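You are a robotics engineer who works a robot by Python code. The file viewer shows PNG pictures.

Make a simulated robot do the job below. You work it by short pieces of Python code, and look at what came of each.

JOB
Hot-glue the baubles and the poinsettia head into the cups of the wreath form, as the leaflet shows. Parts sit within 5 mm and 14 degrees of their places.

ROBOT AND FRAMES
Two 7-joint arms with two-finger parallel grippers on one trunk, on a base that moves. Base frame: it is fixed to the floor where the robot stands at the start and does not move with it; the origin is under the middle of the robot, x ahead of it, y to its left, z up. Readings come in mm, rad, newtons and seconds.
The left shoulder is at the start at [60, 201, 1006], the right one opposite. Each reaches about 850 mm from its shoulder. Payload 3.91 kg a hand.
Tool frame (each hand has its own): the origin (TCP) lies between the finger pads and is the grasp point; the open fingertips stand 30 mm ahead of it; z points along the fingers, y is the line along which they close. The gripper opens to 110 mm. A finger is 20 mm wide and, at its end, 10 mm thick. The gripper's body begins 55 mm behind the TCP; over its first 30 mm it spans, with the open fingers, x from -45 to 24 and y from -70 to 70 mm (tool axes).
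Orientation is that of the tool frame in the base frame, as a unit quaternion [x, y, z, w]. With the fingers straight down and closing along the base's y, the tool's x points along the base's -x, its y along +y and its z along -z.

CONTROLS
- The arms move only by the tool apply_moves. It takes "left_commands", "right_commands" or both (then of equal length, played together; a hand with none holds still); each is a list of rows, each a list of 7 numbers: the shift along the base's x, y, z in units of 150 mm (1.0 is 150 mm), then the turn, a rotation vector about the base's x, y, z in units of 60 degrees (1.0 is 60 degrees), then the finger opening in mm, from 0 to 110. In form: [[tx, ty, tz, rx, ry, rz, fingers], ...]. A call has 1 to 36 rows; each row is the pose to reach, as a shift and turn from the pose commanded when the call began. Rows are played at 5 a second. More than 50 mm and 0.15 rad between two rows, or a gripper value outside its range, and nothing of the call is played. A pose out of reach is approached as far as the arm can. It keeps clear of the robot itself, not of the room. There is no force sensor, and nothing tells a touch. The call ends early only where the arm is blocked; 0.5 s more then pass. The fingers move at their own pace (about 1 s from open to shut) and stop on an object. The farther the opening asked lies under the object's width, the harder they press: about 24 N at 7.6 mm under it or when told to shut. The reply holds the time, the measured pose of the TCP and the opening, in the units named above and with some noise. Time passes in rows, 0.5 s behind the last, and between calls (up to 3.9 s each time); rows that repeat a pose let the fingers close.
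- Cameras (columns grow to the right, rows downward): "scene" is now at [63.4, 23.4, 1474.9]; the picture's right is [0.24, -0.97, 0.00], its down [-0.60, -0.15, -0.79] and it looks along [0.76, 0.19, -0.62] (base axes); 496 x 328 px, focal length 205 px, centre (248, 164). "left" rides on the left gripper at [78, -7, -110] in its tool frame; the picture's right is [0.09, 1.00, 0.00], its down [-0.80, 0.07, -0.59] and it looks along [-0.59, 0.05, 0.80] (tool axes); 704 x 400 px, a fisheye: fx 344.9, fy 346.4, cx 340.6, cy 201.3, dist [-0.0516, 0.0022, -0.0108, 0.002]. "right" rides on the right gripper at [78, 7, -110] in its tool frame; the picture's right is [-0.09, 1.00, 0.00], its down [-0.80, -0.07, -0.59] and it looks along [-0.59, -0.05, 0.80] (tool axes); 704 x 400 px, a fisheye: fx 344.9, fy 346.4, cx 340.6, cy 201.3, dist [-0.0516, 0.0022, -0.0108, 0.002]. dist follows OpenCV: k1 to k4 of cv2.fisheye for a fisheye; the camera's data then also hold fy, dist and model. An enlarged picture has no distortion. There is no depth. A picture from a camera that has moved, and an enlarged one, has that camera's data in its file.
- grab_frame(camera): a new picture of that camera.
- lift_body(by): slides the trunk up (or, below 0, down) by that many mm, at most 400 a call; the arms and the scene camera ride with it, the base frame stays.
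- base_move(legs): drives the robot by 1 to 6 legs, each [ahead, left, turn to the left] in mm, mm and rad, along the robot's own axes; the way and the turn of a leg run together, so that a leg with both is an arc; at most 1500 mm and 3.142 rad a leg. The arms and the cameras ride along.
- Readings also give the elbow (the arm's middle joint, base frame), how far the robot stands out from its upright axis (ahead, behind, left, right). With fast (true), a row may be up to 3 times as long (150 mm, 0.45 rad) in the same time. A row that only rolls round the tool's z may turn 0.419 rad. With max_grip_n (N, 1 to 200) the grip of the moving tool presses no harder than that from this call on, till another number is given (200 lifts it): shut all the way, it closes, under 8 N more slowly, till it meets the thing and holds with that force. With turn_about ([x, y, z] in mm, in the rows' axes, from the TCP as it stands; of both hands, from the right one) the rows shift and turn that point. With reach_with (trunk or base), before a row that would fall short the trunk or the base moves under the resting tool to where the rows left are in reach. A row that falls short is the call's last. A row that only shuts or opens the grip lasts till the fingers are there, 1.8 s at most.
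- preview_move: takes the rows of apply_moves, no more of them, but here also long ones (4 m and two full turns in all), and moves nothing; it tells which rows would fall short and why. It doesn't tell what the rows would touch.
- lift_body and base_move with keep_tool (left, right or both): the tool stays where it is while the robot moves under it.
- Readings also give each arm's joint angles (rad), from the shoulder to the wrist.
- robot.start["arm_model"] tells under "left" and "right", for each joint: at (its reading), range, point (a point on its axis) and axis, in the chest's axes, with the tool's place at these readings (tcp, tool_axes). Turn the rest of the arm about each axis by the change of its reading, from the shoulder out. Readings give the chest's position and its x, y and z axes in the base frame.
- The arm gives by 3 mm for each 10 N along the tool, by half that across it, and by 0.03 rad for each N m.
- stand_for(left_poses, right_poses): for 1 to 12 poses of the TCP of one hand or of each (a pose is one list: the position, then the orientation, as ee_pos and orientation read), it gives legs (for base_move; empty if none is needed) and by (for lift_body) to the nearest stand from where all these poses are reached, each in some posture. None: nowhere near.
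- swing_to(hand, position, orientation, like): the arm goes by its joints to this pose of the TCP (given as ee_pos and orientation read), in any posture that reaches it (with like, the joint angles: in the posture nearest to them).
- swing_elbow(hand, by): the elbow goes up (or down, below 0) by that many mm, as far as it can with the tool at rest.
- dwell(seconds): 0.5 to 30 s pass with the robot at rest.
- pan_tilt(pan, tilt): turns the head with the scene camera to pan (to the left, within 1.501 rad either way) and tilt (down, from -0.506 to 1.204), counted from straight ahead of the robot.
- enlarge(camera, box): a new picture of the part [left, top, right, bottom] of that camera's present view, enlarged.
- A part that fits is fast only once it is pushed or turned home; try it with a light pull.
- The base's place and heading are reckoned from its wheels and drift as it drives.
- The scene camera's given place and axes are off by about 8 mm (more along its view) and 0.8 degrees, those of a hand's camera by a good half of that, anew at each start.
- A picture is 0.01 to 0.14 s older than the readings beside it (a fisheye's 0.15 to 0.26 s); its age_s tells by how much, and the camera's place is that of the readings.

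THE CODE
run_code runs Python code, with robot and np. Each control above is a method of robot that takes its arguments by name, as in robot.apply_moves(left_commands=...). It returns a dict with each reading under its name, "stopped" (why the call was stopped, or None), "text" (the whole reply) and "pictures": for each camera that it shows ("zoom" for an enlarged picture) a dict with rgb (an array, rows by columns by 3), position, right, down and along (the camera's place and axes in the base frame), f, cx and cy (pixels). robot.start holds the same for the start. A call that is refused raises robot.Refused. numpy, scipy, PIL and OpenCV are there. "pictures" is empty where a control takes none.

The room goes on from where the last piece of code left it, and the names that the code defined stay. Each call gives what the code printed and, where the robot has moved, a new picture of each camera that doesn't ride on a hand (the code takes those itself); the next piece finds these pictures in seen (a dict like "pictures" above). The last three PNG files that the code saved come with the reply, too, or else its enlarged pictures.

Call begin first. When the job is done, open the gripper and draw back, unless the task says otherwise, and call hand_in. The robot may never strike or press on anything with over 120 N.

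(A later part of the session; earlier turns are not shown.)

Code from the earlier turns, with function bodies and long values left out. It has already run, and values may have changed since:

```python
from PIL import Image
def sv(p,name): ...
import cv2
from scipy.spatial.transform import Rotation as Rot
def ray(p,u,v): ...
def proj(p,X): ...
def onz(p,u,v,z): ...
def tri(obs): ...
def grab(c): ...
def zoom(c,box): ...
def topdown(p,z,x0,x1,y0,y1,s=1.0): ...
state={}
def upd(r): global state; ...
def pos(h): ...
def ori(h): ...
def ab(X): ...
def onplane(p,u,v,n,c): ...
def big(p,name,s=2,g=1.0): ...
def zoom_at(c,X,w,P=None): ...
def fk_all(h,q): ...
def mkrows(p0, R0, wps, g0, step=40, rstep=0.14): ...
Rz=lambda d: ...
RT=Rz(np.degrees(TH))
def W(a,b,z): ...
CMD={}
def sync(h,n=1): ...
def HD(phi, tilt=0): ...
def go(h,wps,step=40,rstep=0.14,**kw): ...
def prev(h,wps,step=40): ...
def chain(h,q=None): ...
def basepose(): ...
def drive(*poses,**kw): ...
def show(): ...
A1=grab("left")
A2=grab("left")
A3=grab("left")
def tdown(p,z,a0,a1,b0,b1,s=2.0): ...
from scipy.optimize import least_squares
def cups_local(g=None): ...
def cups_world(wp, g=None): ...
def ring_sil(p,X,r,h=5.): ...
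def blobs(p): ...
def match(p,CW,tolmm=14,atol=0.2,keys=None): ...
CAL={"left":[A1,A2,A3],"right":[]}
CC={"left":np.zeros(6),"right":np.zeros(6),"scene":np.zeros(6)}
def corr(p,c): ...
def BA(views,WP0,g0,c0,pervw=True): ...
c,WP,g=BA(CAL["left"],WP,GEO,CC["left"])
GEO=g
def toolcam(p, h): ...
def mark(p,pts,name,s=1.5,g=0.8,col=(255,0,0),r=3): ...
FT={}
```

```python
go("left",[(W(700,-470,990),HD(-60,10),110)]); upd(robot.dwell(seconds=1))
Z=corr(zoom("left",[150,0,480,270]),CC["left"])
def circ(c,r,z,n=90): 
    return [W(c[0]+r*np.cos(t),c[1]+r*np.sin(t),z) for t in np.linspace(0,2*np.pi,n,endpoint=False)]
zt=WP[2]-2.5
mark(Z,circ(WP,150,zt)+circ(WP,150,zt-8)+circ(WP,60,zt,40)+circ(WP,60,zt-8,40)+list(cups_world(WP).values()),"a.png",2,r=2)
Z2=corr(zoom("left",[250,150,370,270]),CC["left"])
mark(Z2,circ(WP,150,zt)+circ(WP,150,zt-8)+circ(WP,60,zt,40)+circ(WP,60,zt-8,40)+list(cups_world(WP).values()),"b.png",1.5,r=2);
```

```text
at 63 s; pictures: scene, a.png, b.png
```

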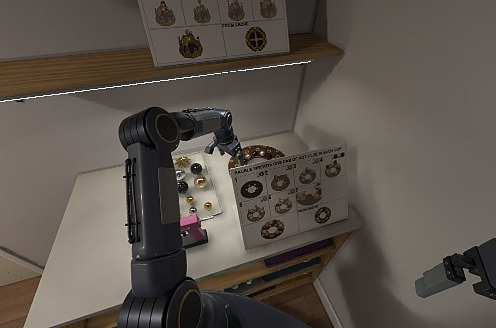

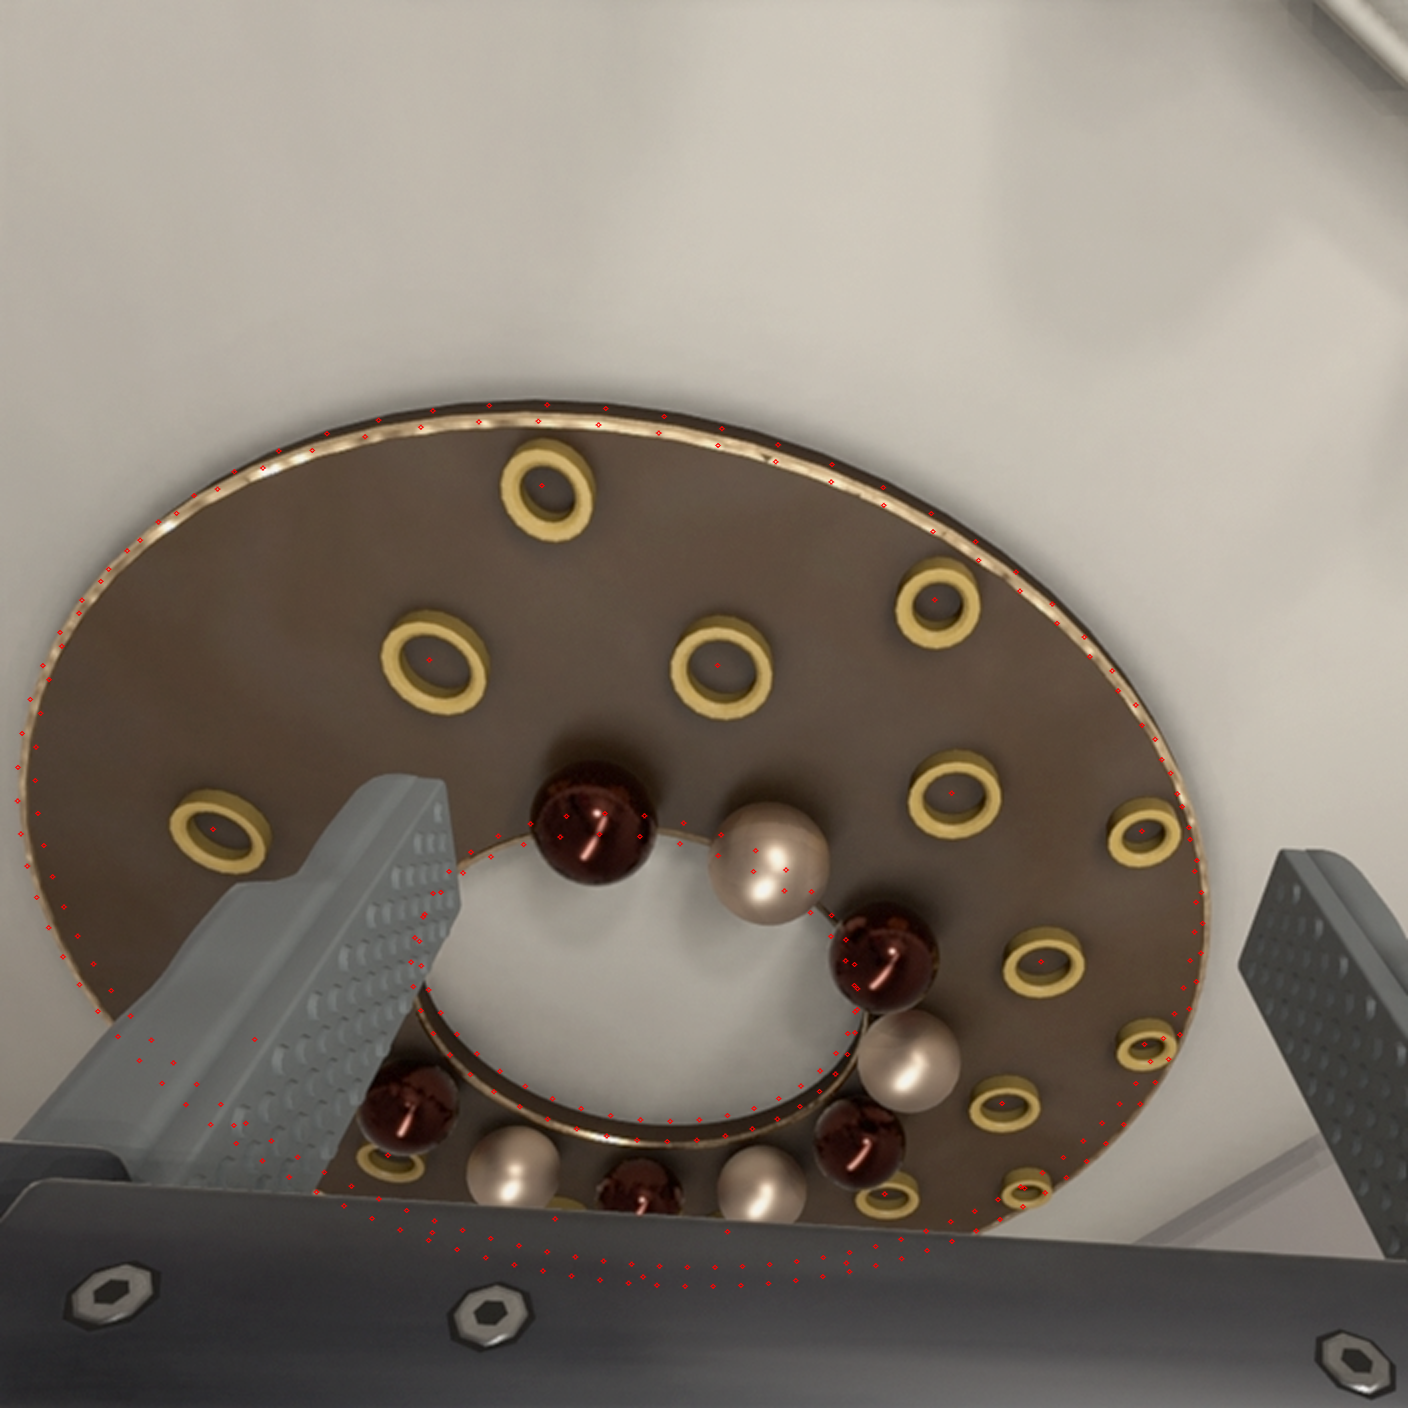

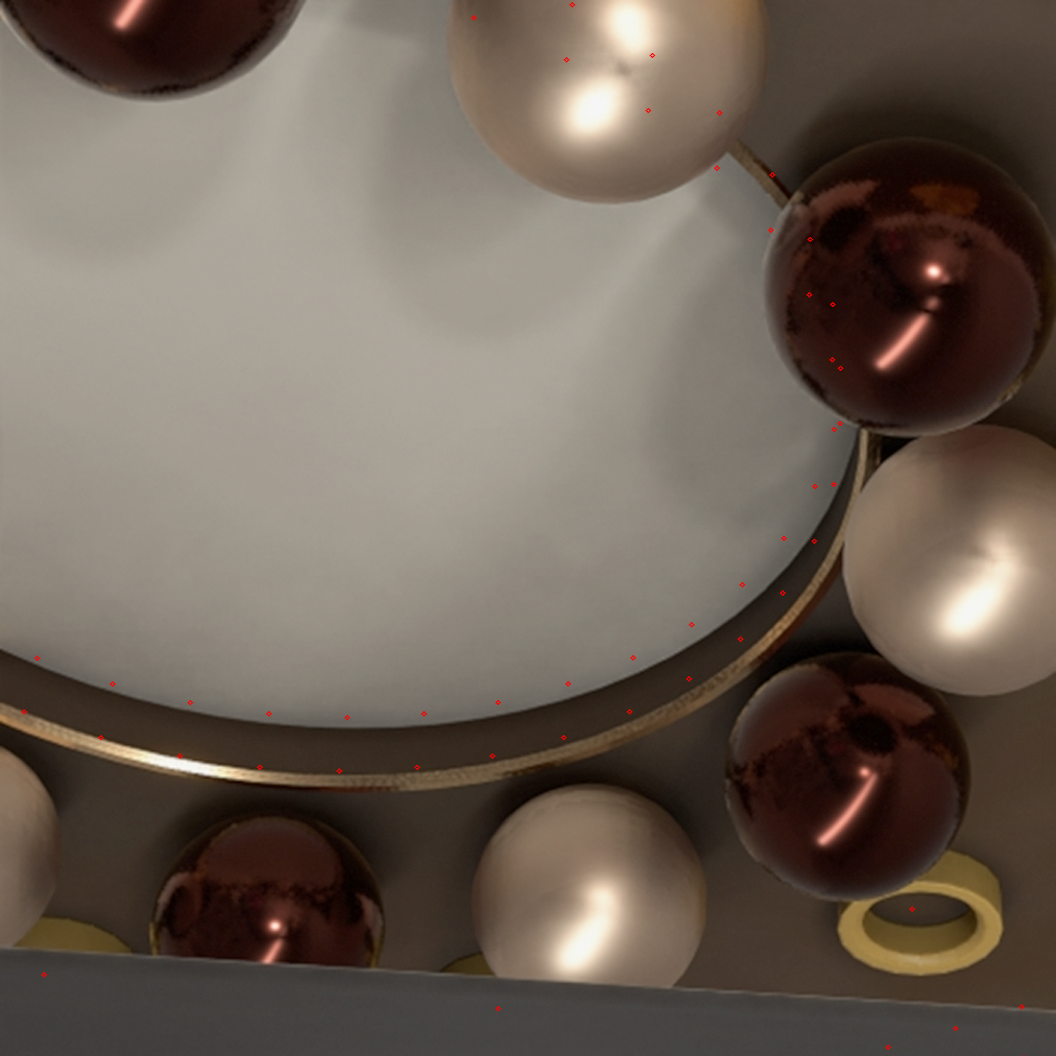

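```python
WP_HOME=WP.copy()
def ball_from(p,u,v,rpx,R):
    o,d=ray(p,u,v); return o+d*R*p["f"]/rpx
for u,v,rp in [(769/2,863/2,30),(594/2,822/2,31.5),(884/2,957/2,27.7)]:
    for z in [884,886,888]:
        X=onz(Z,u,v,z); print(z,np.hypot(*(ab(X)[:2]-WP[:2])).round(1), (rp/Z["f"]*((X-Z["position"])@Z["along"])).round(1),end=" | ")
    print()
def gripsite(wp,ang,R=106.):
    t=np.radians(ang); v=Rz(wp[3]).apply([-R*np.cos(t),R*np.sin(t),0]); return wp[0]+v[0],wp[1]+v[1],90-ang+wp[3]
ga,gb,gph=gripsite(WP,71.5); print(ga,gb,gph)
go("left",[(W(ga,gb,975),HD(gph))]); go("left",[(W(ga,gb,930),None)],step=15); upd(robot.dwell(seconds=0.5)); show()
p=corr(grab("left"),CC["left"]); 
def fitw(p,wp0,free_z=True,atol=.2,keys=None,verbose=True,tolmm=14):
    o=match(p,cups_world(wp0),atol=atol,keys=keys,tolmm=tolmm)
    def f(x):
        CW=cups_world(x); return np.r_[np.concatenate([(proj(p,CW[k])-uv) for k,(uv,_) in o.items()])/(0.3*p["f"]/345),(x[2]-wp0[2])/(5 if free_z else 0.01),(x[3]-wp0[3])/5]
    s=least_squares(f,wp0,loss="soft_l1")
    if verbose: print("wreath",s.x,list(o),"rms",np.sqrt(np.mean(s.fun**2)).round(2))
    return s.x
fitw(p,WP); big(p,"a.png",1.5)
```

```text
884 71.4 13.7 | 886 72.9 13.6 | 888 74.4 13.4 | 
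884 70.7 13.9 | 886 72.2 13.8 | 888 73.8 13.6 | 
884 73.1 13.7 | 886 73.8 13.6 | 888 74.6 13.4 | 
690.3462660713856 -510.53599971904436 18.741001260674878
left sh,el,wr,tcp [(186, -226, 1134), (462, -356, 1280), (690, -511, 1135), (690, -511, 930)] q [0.077, 1.065, -0.22, 0.944, -0.173, 1.087, 0.925] grip 109.9
right sh,el,wr,tcp [(-72, -534, 1134), (-249, -544, 1422), (36, -654, 1484), (36, -656, 1279)] q [-0.12, -0.393, 0.269, 1.874, -0.236, 1.766, 0.332] grip 110.2
base [  12.587 -341.224  -39.956] chest z 1134.6 t 66.8
wreath [ 725.802 -611.743  877.349    0.134] ['L0', 'L2', 'S0'] rms 0.49
at 67 s; pictures: scene, a.png
```

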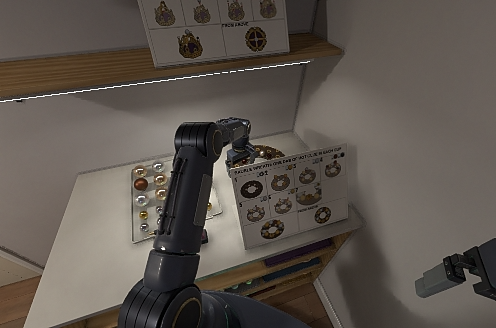

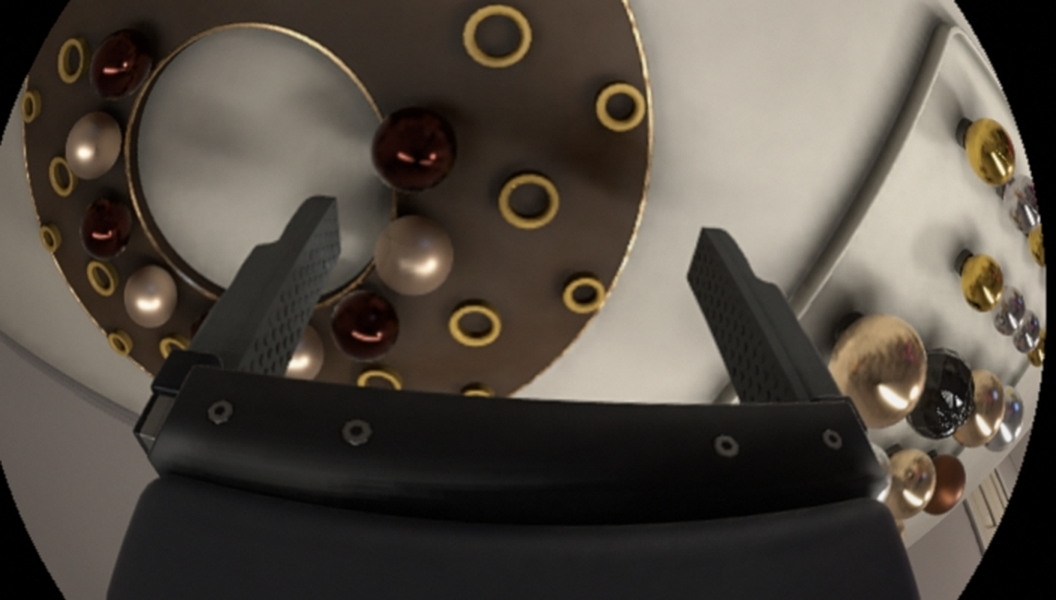

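```python
go("left",[(W(ga+1,gb-0.5,902),None)],step=10)
for z in np.arange(901,892,-1.):
    go("left",[(W(ga+1,gb-0.5,z),None)]); e=pos("left")-CMD["left"][0]; print(z,ab(e),state["chest position"][2])
    if e[2]>1.3: break
p=corr(grab("left"),CC["left"]); fitw(p,WP,atol=.35); big(p,"a.png",1.5)
```

```text
901.0 [ 0.711 -1.789  0.6  ] 1134.6
900.0 [-1.11  -2.081 -0.6  ] 1134.6
899.0 [-0.909 -1.071 -0.2  ] 1134.6
898.0 [-0.932 -0.789 -0.1  ] 1134.6
897.0 [-0.926 -0.008 -0.9  ] 1134.6
896.0 [-0.216 -0.872 -1.   ] 1134.6
895.0 [-0.456 -0.537 -1.1  ] 1134.6
894.0 [-0.826 -0.355 -0.5  ] 1134.6
893.0 [-1.067 -0.02  -0.1  ] 1134.6
wreath [ 724.034 -611.991  875.585    0.183] ['L0', 'L1', 'S0', 'S1'] rms 0.5
at 73 s; pictures: scene, a.png
```

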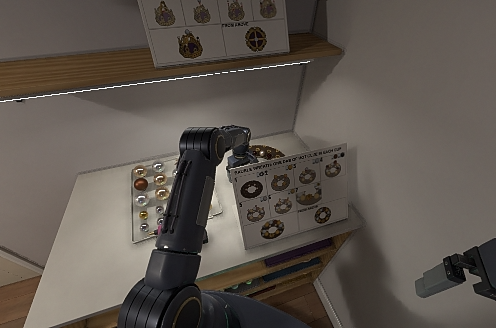

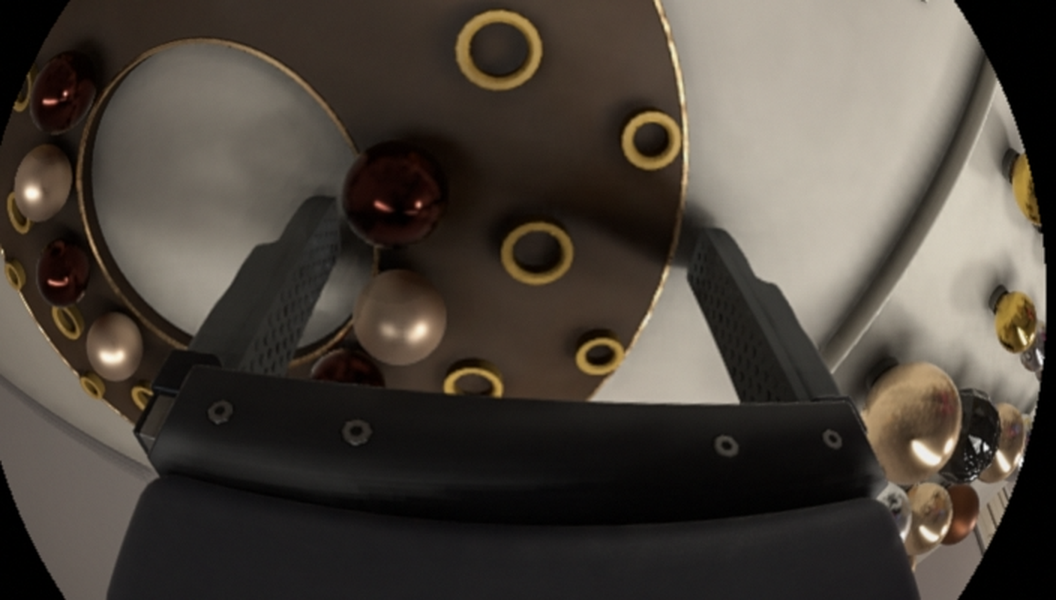

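```python
for z in [892,891,890]:
    go("left",[(W(ga+1,gb-0.5,z),None)]); e=pos("left")-CMD["left"][0]; p=corr(grab("left"),CC["left"]); w=fitw(p,WP,atol=.35,verbose=False); print(z,ab(e),w,"ring z rel TCP",w[2]-pos("left")[2])
    if e[2]>1.0: break
Z=zoom("left",[400,100,520,220]); big(Z,"a.png",1.2,0.6)
```

```text
892 [-0.156  0.126  0.9  ] [ 724.298 -609.141  876.881    0.149] ring z rel TCP -16.01944613737362
891 [-1.372  0.239 -0.2  ] [ 724.087 -610.479  875.884    0.085] ring z rel TCP -14.916247561337286
890 [-0.133 -0.156  0.1  ] [ 724.206 -610.314  876.971    0.09 ] ring z rel TCP -13.128918718000818
at 74 s; pictures: scene, a.png
```

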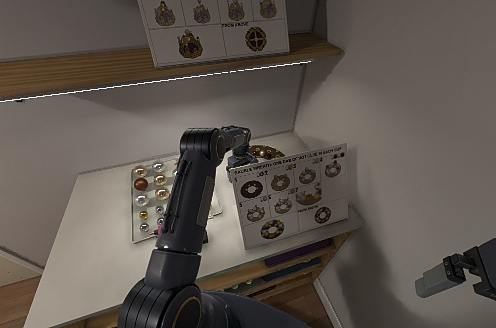

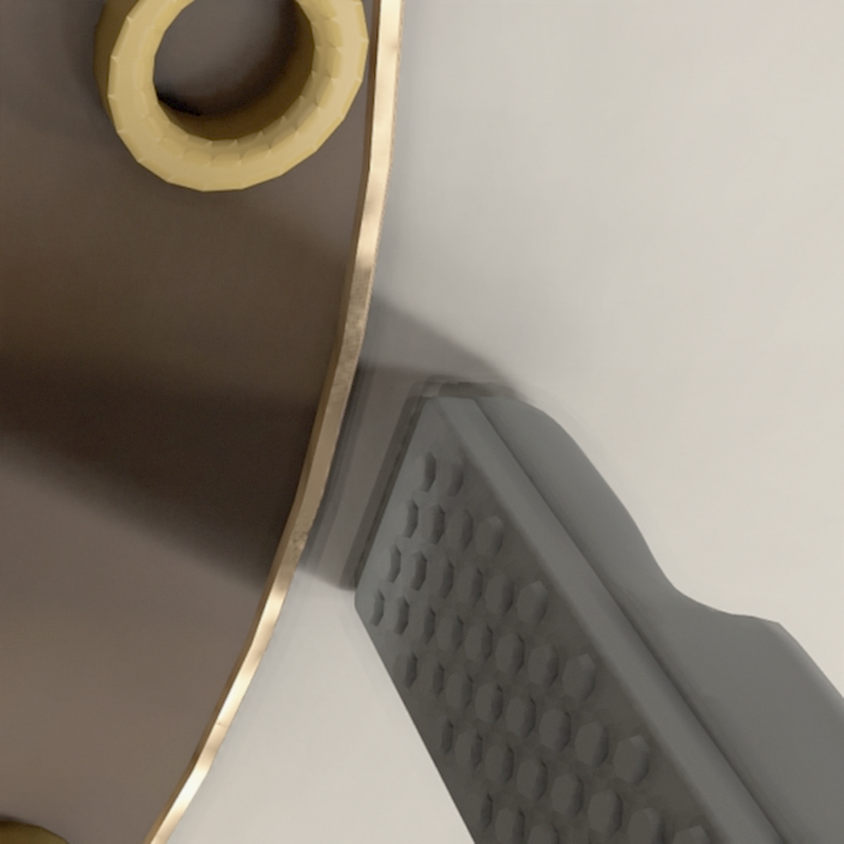

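```python
last=-13.13
for z in [889,888,887]:
    go("left",[(W(ga+1,gb-0.5,z),None)]); upd(robot.dwell(seconds=0.5)); e=pos("left")-CMD["left"][0]; p=corr(grab("left"),CC["left"]); w=fitw(p,WP,atol=.35,verbose=False); cur=w[2]-pos("left")[2]; print(z,ab(e),w,"ring z rel TCP",cur)
    if e[2]>1.2 or cur-last<0.4: break
    last=cur
Z=zoom("left",[400,100,520,220]); big(Z,"a.png",1.2,0.6)
q=corr(toolcam(Z,"left"),CC["left"]); print(onplane(q,437/1.2,398/1.2,[0,1,0],56),onplane(q,357/1.2,595/1.2,[0,1,0],56))
```

```text
889 [-0.274 -0.167  0.9  ] [ 723.937 -611.789  876.773    0.168] ring z rel TCP -13.126853889489098
[ 8.96  56.    28.424] [-10.483  56.     29.581]
at 75 s; pictures: scene, a.png
```

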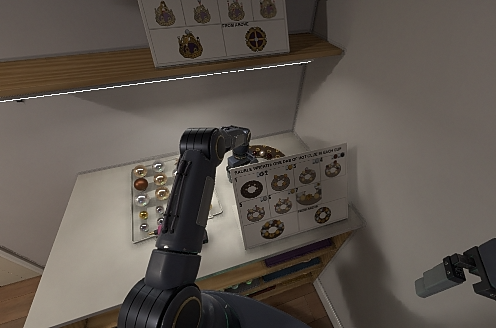

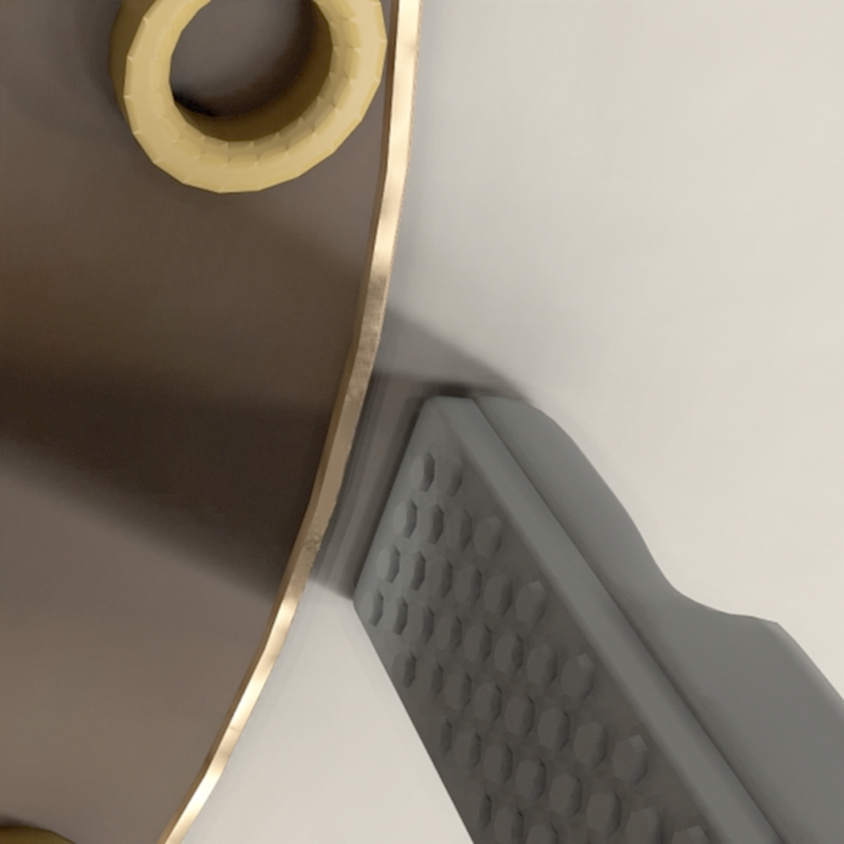

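```python
go("left",[(W(ga+0.5,gb-0.5,891.5),None)])
go("left",[(None,None,98,2),(None,None,93,2),(None,None,88,2),(None,None,70,3)]); print(state["left_grip_width"])
p=corr(grab("left"),CC["left"]); w=fitw(p,WP,atol=.35); print(w[2]-pos("left")[2])
go("left",[(W(ga+0.5,gb-0.5,897.5),None,None,3)]); upd(robot.dwell(seconds=0.5)); print(ab(pos("left")-CMD["left"][0]),state["left_grip_width"],(ori("left")*CMD["left"][1].inv()).as_rotvec())
p=corr(grab("left"),CC["left"]); w=fitw(p,WP+[0,0,6,0],atol=.35); print(w[2]-pos("left")[2]); big(p,"a.png",1.5,0.7)
```

```text
90.9
wreath [ 723.668 -611.941  876.836   -0.24 ] ['L0', 'S0', 'S1'] rms 0.5
-13.763797858947214
[-0.132 -0.126 -0.4  ] 90.9 [0.007 0.011 0.002]
wreath [ 722.911 -610.504  881.394   -0.165] ['L0', 'S0', 'S1'] rms 0.59
-15.705606608321318
at 79 s; pictures: scene, a.png
```

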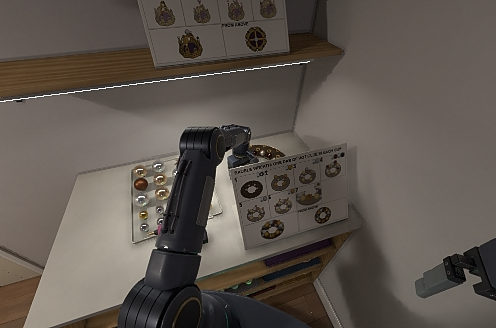

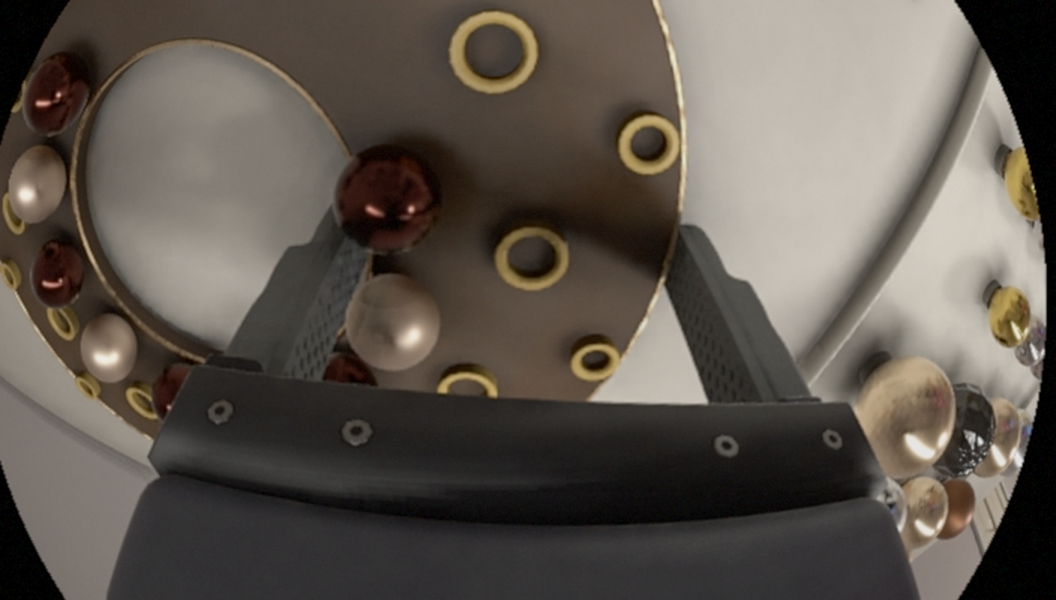

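```python
go("left",[(W(ga+0.5,gb-0.5,922),None)],step=6); upd(robot.dwell(seconds=1)); print(ab(pos("left")-CMD["left"][0]),state["left_grip_width"],RT.inv().apply((ori("left")*CMD["left"][1].inv()).as_rotvec()))
p=corr(grab("left"),CC["left"]); w=fitw(p,WP+[0,0,28,0],atol=.4); print(w[2]-pos("left")[2]); 
mark(p,circ(w,150.5,w[2]-3)+circ(w,61.5,w[2]-3,40)+list(cups_world(w).values()),"a.png",1.5,r=2)
upd(robot.dwell(seconds=3)); p=corr(grab("left"),CC["left"]); w=fitw(p,WP+[0,0,28,0],atol=.4); print(w[2]-pos("left")[2]); 
```

```text
[-1.823 -0.265 -0.3  ] 90.9 [ 0.006 -0.003  0.002]
wreath [ 722.828 -612.113  906.813   -0.11 ] ['L0', 'S0', 'S1', 'S5'] rms 1.46
-14.887467076529788
wreath [ 722.48  -612.348  907.512   -0.208] ['L0', 'S0', 'S1'] rms 0.65
-14.187933723814808
at 85 s; pictures: scene, a.png
```

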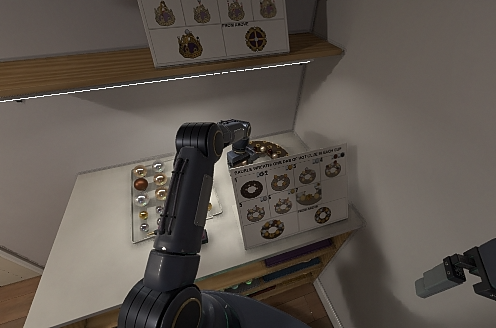

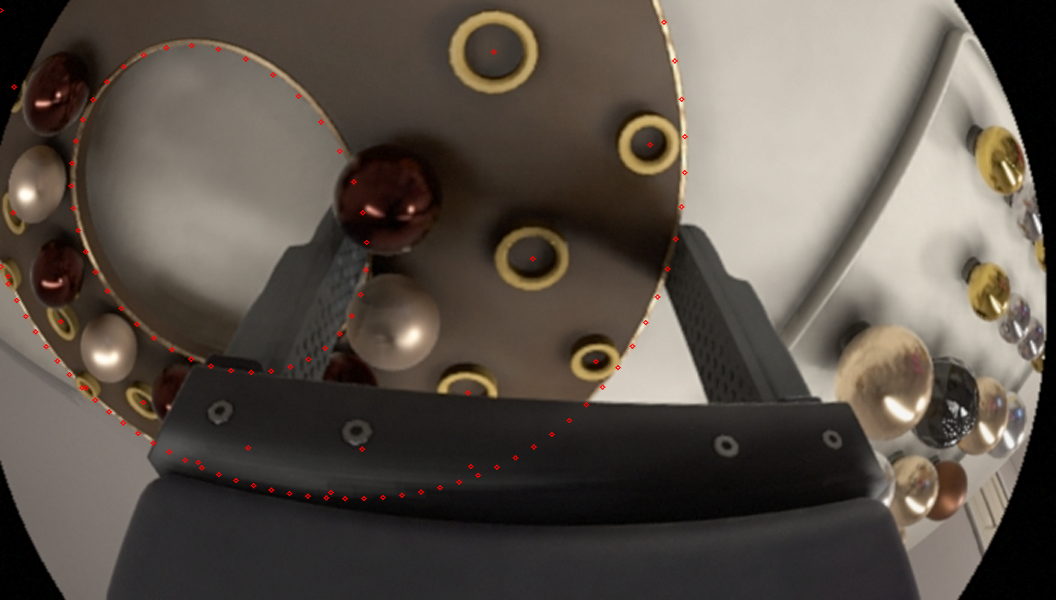

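```python
def wcheck():
    p=corr(grab("left"),CC["left"]); t=ab(pos("left")); w0=np.array([t[0]+33,t[1]-101,t[2]-14,0]); w=fitw(p,w0,atol=.4,verbose=False); print("tcp",t,"wreath rel",w-np.r_[t,0],state["left_grip_width"]); return p
go("left",[(W(ga,gb,1010),None)],step=12); go("left",[(W(ga,-350,1010),None)],step=15); wcheck(); show()
drive((12,-60,-40)); p=wcheck(); show(); big(p,"a.png",1.2,0.7)
```

```text
tcp [ 688.868 -349.762 1009.5  ] wreath rel [  33.628 -101.209  -14.753   -0.184] 90.9
left sh,el,wr,tcp [(187, -227, 1131), (431, -254, 1363), (688, -351, 1214), (689, -350, 1009)] q [0.236, 0.672, -0.244, 1.274, -0.197, 1.07, 0.695] grip 90.9
right sh,el,wr,tcp [(-72, -535, 1131), (-248, -546, 1420), (37, -656, 1482), (36, -657, 1277)] q [-0.12, -0.389, 0.271, 1.868, -0.236, 1.772, 0.332] grip 110.2
base [  12.587 -341.224  -39.956] chest z 1131.5 t 89.5
base [ 11.599 -62.546 -40.185]
tcp [ 689.505  -66.693 1009.4  ] wreath rel [  33.804 -101.162  -16.448   -0.052] 90.9
left sh,el,wr,tcp [(185, 55, 1132), (430, 28, 1363), (687, -67, 1214), (688, -66, 1009)] q [0.236, 0.674, -0.244, 1.272, -0.197, 1.07, 0.695] grip 90.9
right sh,el,wr,tcp [(-73, -253, 1132), (-249, -264, 1420), (36, -373, 1484), (36, -374, 1279)] q [-0.12, -0.391, 0.272, 1.868, -0.236, 1.772, 0.332] grip 110.2
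base [ 11.599 -62.546 -40.185] chest z 1132.5 t 91.8
at 92 s; pictures: scene, a.png
```

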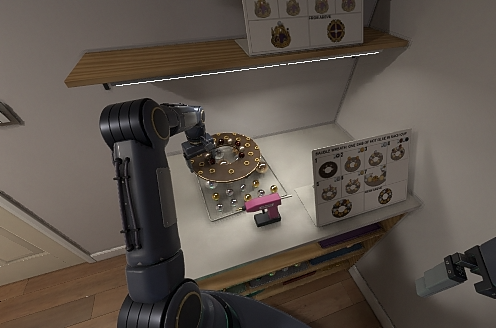

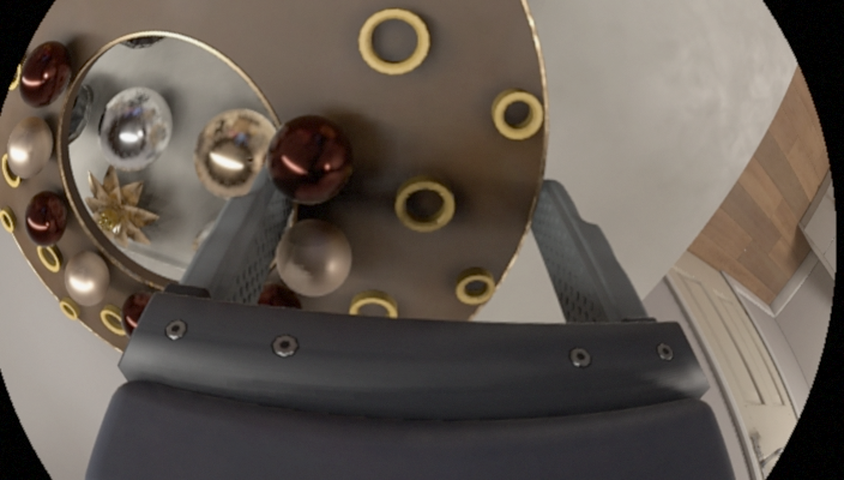

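```python
go("left",[(W(660,120,1010),None),(W(560,215,1010),None),(W(470,215,1010),None)],step=18); p=wcheck(); show()
upd(robot.pan_tilt(pan=0.75,tilt=0.95)); S=grab("scene")
t=ab(pos("left")); wc=np.array([t[0]+33.6,t[1]-101.2])
mark(S,circ(wc,151,860,60),"b.png",2,r=1); big(p,"a.png",1.2,0.7)
```

```text
tcp [ 469.045  214.02  1010.4  ] wreath rel [ 33.162 -99.425 -14.581   0.08 ] 90.9
left sh,el,wr,tcp [(185, 56, 1132), (269, 145, 1447), (467, 213, 1215), (468, 214, 1010)] q [0.778, 0.031, -0.377, 2.066, -0.195, 0.728, 0.0] grip 90.9
right sh,el,wr,tcp [(-73, -252, 1132), (-249, -263, 1420), (36, -373, 1483), (35, -374, 1278)] q [-0.119, -0.389, 0.271, 1.868, -0.237, 1.772, 0.332] grip 110.2
base [ 11.61  -62.687 -40.185] chest z 1132.3 t 97.9
at 99 s; pictures: scene, b.png, a.png
```

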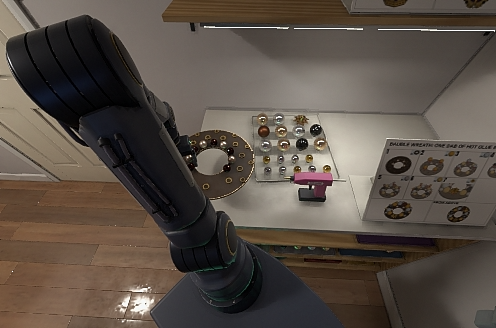

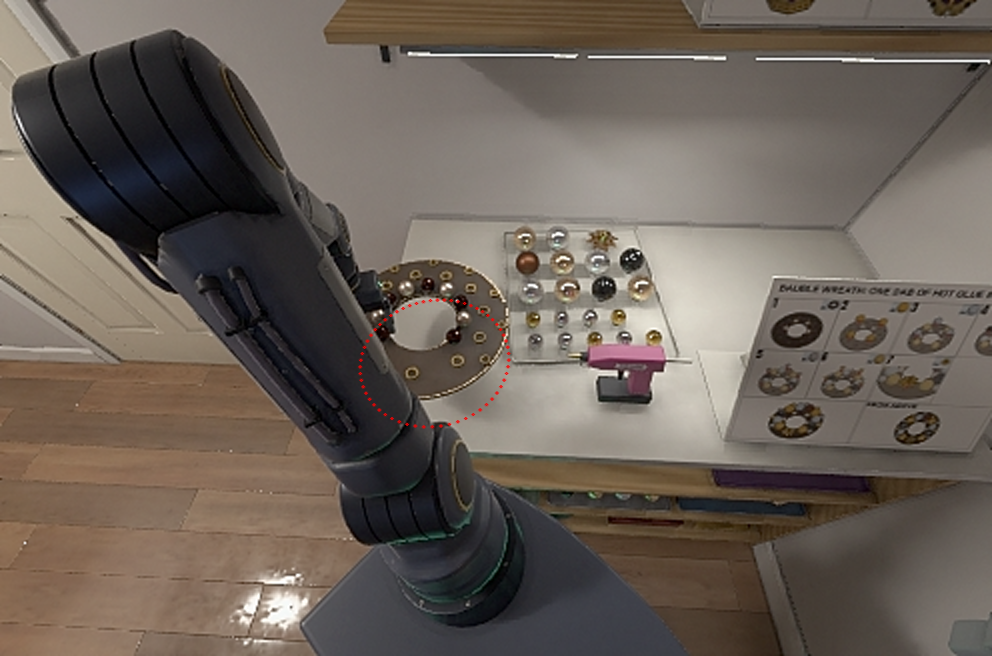

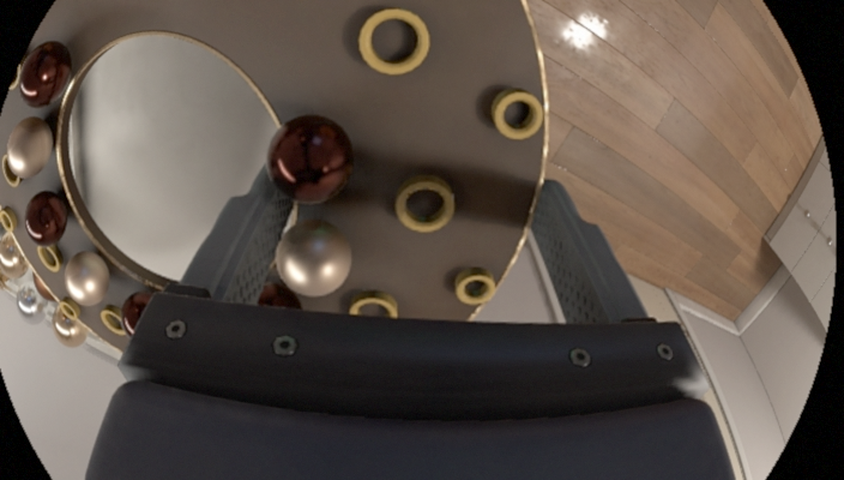

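```python
go("left",[(W(440,221,1010),None),(W(440,221,925),None)],step=15); p=wcheck()
S=grab("scene"); Z=zoom_at("scene",W(490,-30,870),120,S); t=ab(pos("left")); wc=np.array([t[0]+33.6,t[1]-101.2])
mark(Z,circ(wc,151,860,120)+circ(wc,151,905,120),"b.png",2,r=1); big(p,"a.png",1.2,0.7)
```

```text
tcp [438.999 220.489 924.6  ] wreath rel [  34.032 -101.17   -14.041   -0.002] 90.9
at 101 s; pictures: scene, b.png, a.png
```

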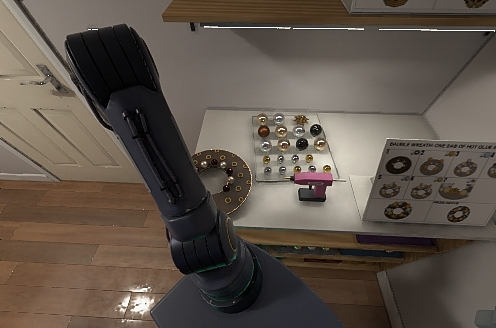

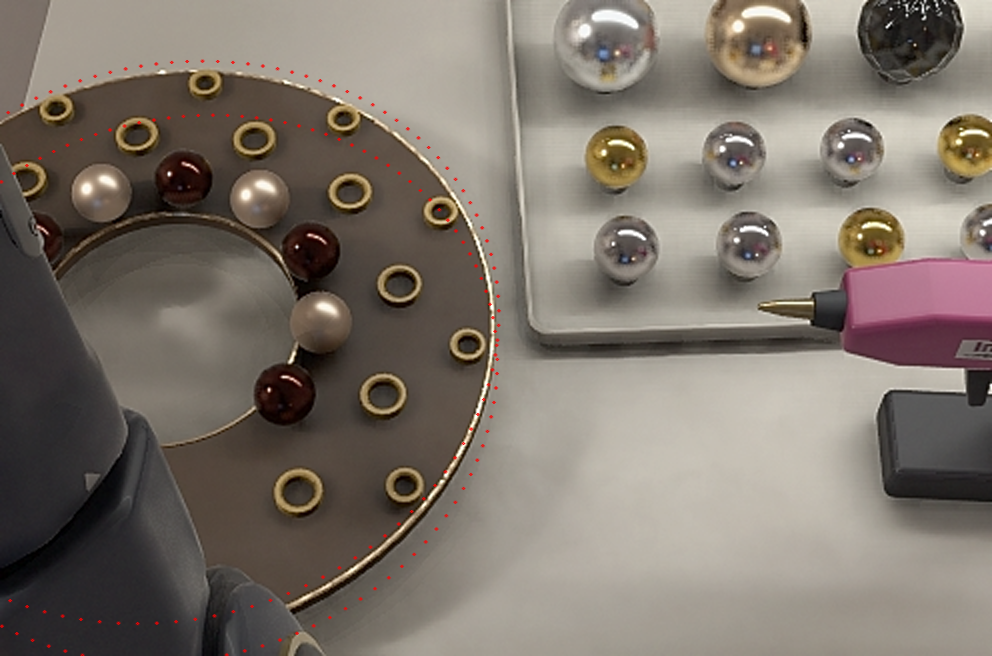

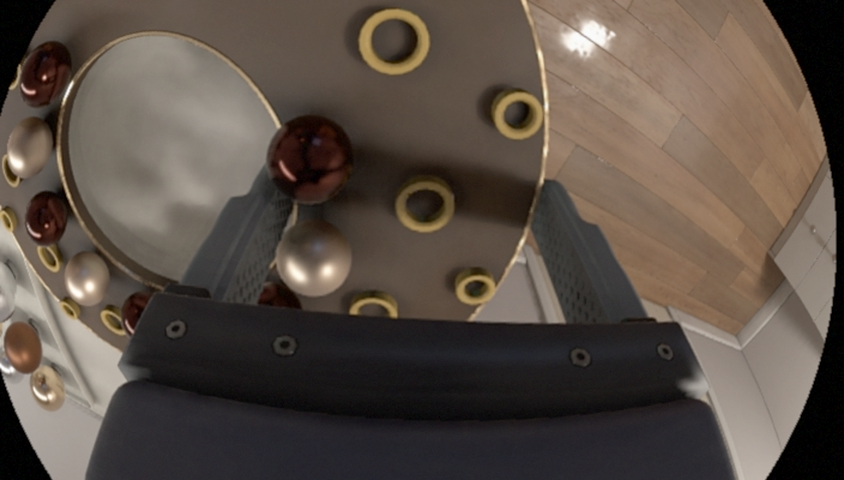

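```python
go("left",[(W(440,216,905),None)],step=8); go("left",[(W(440,216,891.3),None)],step=3); wcheck()
go("left",[(None,None,95,3),(None,None,108,3)]); go("left",[(W(440,216,960),None)],step=12)
go("left",[(W(440,150,1080),HD(-10),110)],step=25); upd(robot.dwell(seconds=.5))
p=corr(grab("left"),CC["left"]); WP=fitw(p,np.array([473,115,876.7,0]),atol=.3); big(p,"a.png",1.5,0.8)
```

```text
tcp [438.923 216.226 890.9  ] wreath rel [  34.173 -101.903  -13.315   -0.066] 90.9
wreath [472.23  113.98  877.541  -0.076] ['L1', 'L2', 'L3', 'L4', 'L5', 'L6', 'L8', 'L9', 'S0', 'S1', 'S2', 'S3', 'S4', 'S7', 'S8'] rms 0.42
at 111 s; pictures: scene, a.png
```

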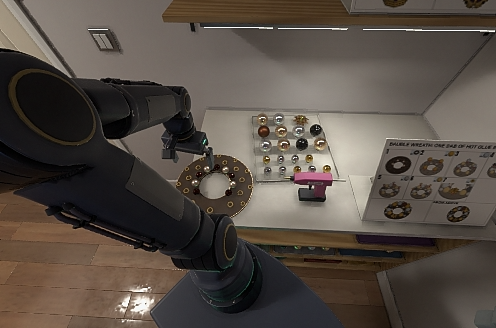

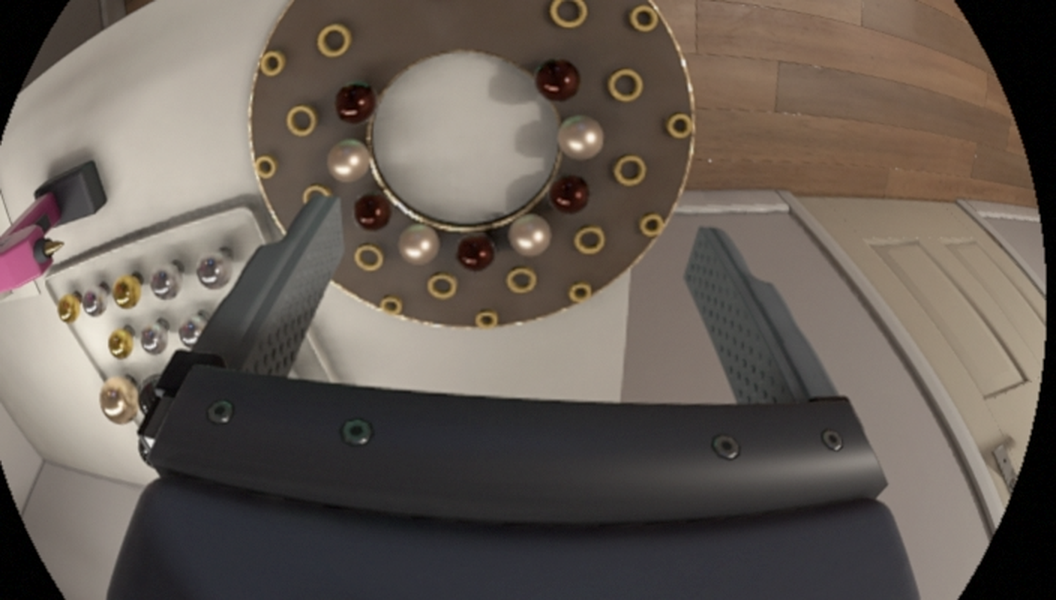

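```python
go("left",[(W(380,200,1150),HD(-20))])
drive((12,10,30)); show()
upd(robot.pan_tilt(pan=-0.6,tilt=0.95))
print(prev("right",[(W(470,100,1050),HD(30))])["text"])
go("right",[(W(440,90,1080),HD(30))]); upd(robot.dwell(seconds=.5)); p=grab("right"); big(p,"a.png",1.5); show()
w=fitw(p,WP,atol=.35)
```

```text
base [10.475 14.98  30.403]
left sh,el,wr,tcp [(-42, 215, 1133), (-168, 151, 1441), (-115, 446, 1354), (-114, 447, 1149)] q [0.606, -0.529, -0.333, 2.087, -0.386, 1.286, -0.51] grip 107.9
right sh,el,wr,tcp [(161, -131, 1133), (113, -300, 1421), (312, -68, 1484), (313, -68, 1279)] q [-0.119, -0.389, 0.271, 1.869, -0.237, 1.77, 0.332] grip 110.2
base [10.475 14.98  30.403] chest z 1133.4 t 115.7
every row is in reach
left sh,el,wr,tcp [(-40, 216, 1134), (-166, 152, 1442), (-112, 447, 1355), (-111, 448, 1150)] q [0.606, -0.529, -0.332, 2.087, -0.386, 1.286, -0.508] grip 107.9
right sh,el,wr,tcp [(163, -130, 1134), (314, -157, 1435), (438, 88, 1288), (439, 88, 1083)] q [-0.086, 0.354, 0.232, 1.881, -0.476, 1.073, 0.581] grip 110.2
base [10.475 14.98  30.403] chest z 1134.5 t 120.7
wreath [466.499 114.131 873.844   0.186] ['L0', 'L1', 'L2', 'L3', 'L4', 'L5', 'L6', 'L7', 'L8', 'S0', 'S2', 'S3', 'S4', 'S5', 'S6', 'S7'] rms 0.38
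at 121 s; pictures: scene, a.png
```

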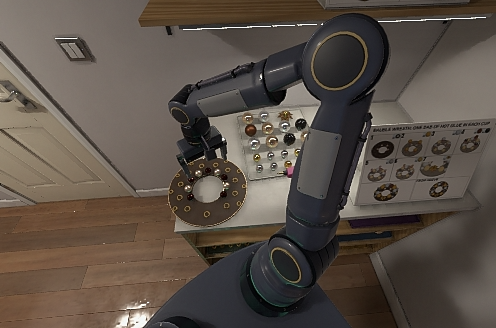

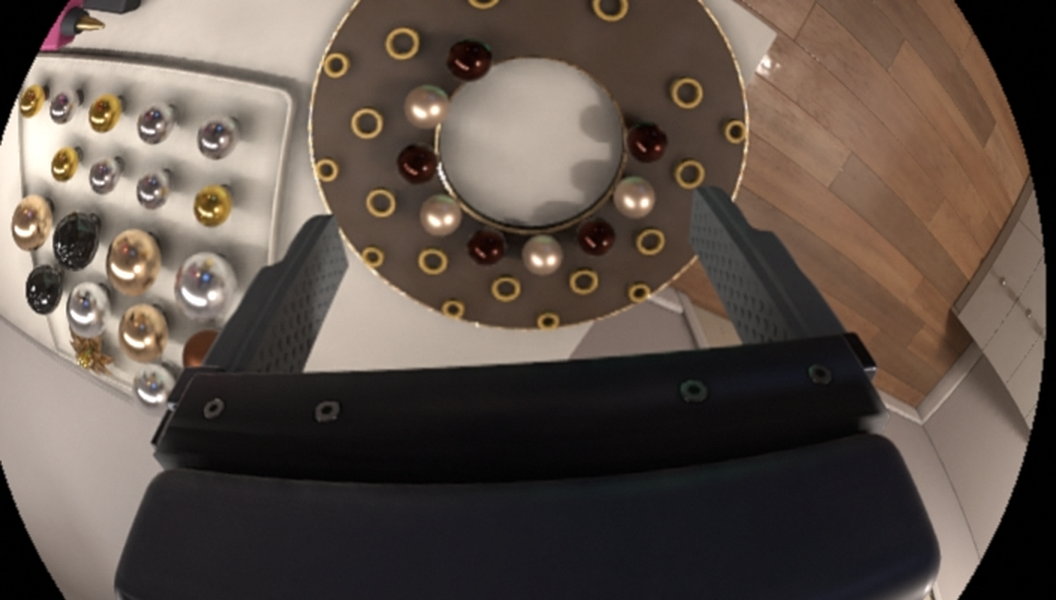

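```python
def HT(phi,tilt=0,roll=0): return HD(phi,tilt)*Rot.from_euler("x",roll,degrees=True)
WP=w.copy(); CAL["right"]=[p]; ERR=[]
views=[(470,110,1000,30,0,0),(480,60,970,-20,0,0),(470,100,1020,-60,0,0),(470,110,1000,0,30,0),(470,110,1000,30,-20,0),(470,110,1000,30,5,30),(470,110,1000,60,5,-30),(470,130,970,80,0,0),(470,110,1020,130,0,0),(470,110,1000,110,25,0),(520,110,960,20,0,0),(440,110,1060,30,15,0)]
for (a,b,z,ph,tl,ro) in views:
    t=prev("right",[(W(a,b,z),HT(ph,tl,ro))])["text"]
    if "every row" not in t: print("skip",t); continue
    go("right",[(W(a,b,z),HT(ph,tl,ro))]); upd(robot.dwell(seconds=0.5)); p=grab("right"); CAL["right"].append(p)
    ERR.append(np.r_[ab(pos("right")-CMD["right"][0]),RT.inv().apply((ori("right")*CMD["right"][1].inv()).as_rotvec())*1000]); print(ERR[-1],state["right_joint angles"],state["chest position"])
c,WP,g=BA(CAL["right"],WP,GEO,CC["right"])
```

```text
[-0.957  1.356  1.    -0.18  -1.992 -1.582] [-0.066, 0.579, 0.162, 1.841, -0.571, 0.887, 0.616] [-0.9, 17.2, 1134.5]
[ 1.475 -0.621  0.6   -4.465  0.28  -0.321] [-0.12, 0.562, -0.091, 1.929, -0.469, 0.724, 1.29] [-0.9, 17.2, 1134.5]
[ 0.263 -0.037  0.6   -2.817  0.254 -1.923] [-0.339, 0.525, -0.195, 1.841, -0.326, 0.873, 1.969] [-1.0, 17.2, 1134.4]
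[-0.329  1.479  0.4    0.274  2.019  0.437] [-0.656, 0.585, -0.351, 2.126, -1.229, 0.562, 1.934] [-1.0, 17.9, 1133.6]
[ 1.425 -0.009  1.2    3.89  -0.238 -0.263] [-0.045, 0.745, 0.152, 1.566, -0.374, 1.281, 0.438] [-0.7, 18.1, 1133.6]
[ 1.414  0.132  1.2   -1.445 -1.835 -2.693] [-0.473, 0.747, -0.086, 1.806, -0.878, 1.126, 1.037] [-1.0, 18.1, 1133.6]
[ 0.568  0.063  0.     3.39   2.185 -2.28 ] [0.426, 0.681, 0.501, 1.714, -0.183, 1.004, -0.386] [-1.6, 17.8, 1132.3]
[-0.583  0.969  0.8    5.119 -2.403 -2.53 ] [0.009, 0.691, 0.274, 1.813, -0.7, 0.864, -0.134] [-1.9, 17.9, 1132.3]
[ 0.638 -0.783  0.5    1.425  4.239 -6.952] [0.171, 0.586, 0.496, 1.824, -0.719, 1.026, -1.011] [-1.8, 17.8, 1132.3]
[-0.913 -0.91  -0.3   -1.061  1.325 -3.542] [0.511, 0.583, 0.613, 1.918, -0.387, 0.686, -1.096] [-1.6, 17.7, 1132.3]
[ 0.053 -0.339 -0.9   -2.674 -3.585 -5.211] [-0.152, 0.717, -0.093, 1.703, -0.414, 0.792, 0.572] [-1.9, 18.0, 1132.6]
[-1.441  0.198  1.6    0.338  1.765 -4.369] [-0.431, 0.326, -0.113, 2.054, -0.599, 0.709, 0.745] [-2.1, 17.6, 1132.6]
cam [-0.922  4.014  1.851  0.057  0.173 -0.208] +- [0.557 0.605 0.879 0.075 0.146 0.149]
wp [471.48  117.803 872.785   0.475] +- [0.276 0.288 0.953 0.181] {'RL': np.float64(110.07302959880215), 'RS': np.float64(140.94284881105372), 'a0': np.float64(40.448272319295846), 'RP': np.float64(110.01903989149692)} rms 0.5746453016754265
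[[ 0.476  0.371  0.259 -0.144  0.153  0.026]
 [ 0.012 -0.214 -0.588  0.102  0.007 -0.027]
 [-0.316 -0.278 -0.137  0.031 -0.094  0.03 ]
 [-0.015  0.444 -0.323 -0.14   0.006 -0.013]
 [ 0.    -0.     0.    -0.     0.    -0.   ]
 [ 0.044  0.024  0.047 -0.006  0.021  0.003]
 [-0.264 -0.028  1.052 -0.004 -0.099 -0.038]
 [-0.408  0.059 -0.034  0.036  0.008 -0.068]
 [-0.048 -0.039 -0.436  0.024 -0.056  0.036]
 [ 0.125  0.175  0.061 -0.005  0.02   0.019]
 [-0.067 -0.283  0.033  0.045 -0.039  0.062]
 [ 0.202 -0.304  0.358  0.007  0.034 -0.025]
 [ 0.257  0.181  0.055 -0.042  0.057 -0.012]]
{'L0': 0.1, 'L1': 0.1, 'L3': 0.0, 'L4': 0.2, 'L5': 0.1, 'L6': 0.2, 'L7': 0.0, 'L8': 0.0, 'S5': 0.1, 'S6': 0.1, 'S7': 0.2}
{'L0': 0.1, 'L3': 0.1, 'L4': 0.1, 'L5': 0.1, 'L7': 0.1, 'S6': 0.4, 'S7': 0.2}
{'L5': 0.1, 'L6': 0.1, 'L7': 0.1, 'L8': 0.2, 'S7': 0.2, 'S8': 0.1}
{'L3': 0.2, 'L4': 0.0, 'L5': 0.2, 'L6': 0.3, 'L7': 0.2, 'L8': 0.1, 'L9': 0.2, 'S3': 0.1, 'S5': 0.4, 'S7': 0.3}
{}
{'L0': 0.1, 'L7': 0.2, 'L8': 0.1, 'L9': 0.1, 'S7': 0.2, 'P': 0.0}
{'L0': 0.0, 'L1': 0.1, 'L4': 0.1, 'L5': 0.1, 'L6': 0.3, 'L7': 0.4, 'S1': 0.5}
{'L3': 0.3, 'L5': 0.0, 'L6': 0.2, 'L7': 0.5, 'S5': 0.3}
{'L3': 0.2, 'L5': 0.1, 'S5': 0.3, 'P': 0.2}
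{'L0': 0.0, 'L3': 0.1, 'L4': 0.2, 'L9': 0.1, 'S0': 0.4, 'S3': 0.1, 'S8': 0.1, 'P': 0.2}
{'L3': 0.3, 'L4': 0.1, 'S4': 0.1, 'P': 0.2}
{'L2': 0.4, 'L4': 0.0, 'L5': 0.1, 'L6': 0.5, 'L7': 0.1, 'S3': 0.1, 'S4': 0.2}
{'L1': 0.2, 'L2': 0.0, 'L3': 0.1, 'L4': 0.3, 'L5': 0.1, 'L6': 0.1, 'L7': 0.1, 'S1': 0.5, 'S6': 0.3}
at 149 s; pictures: scene
```

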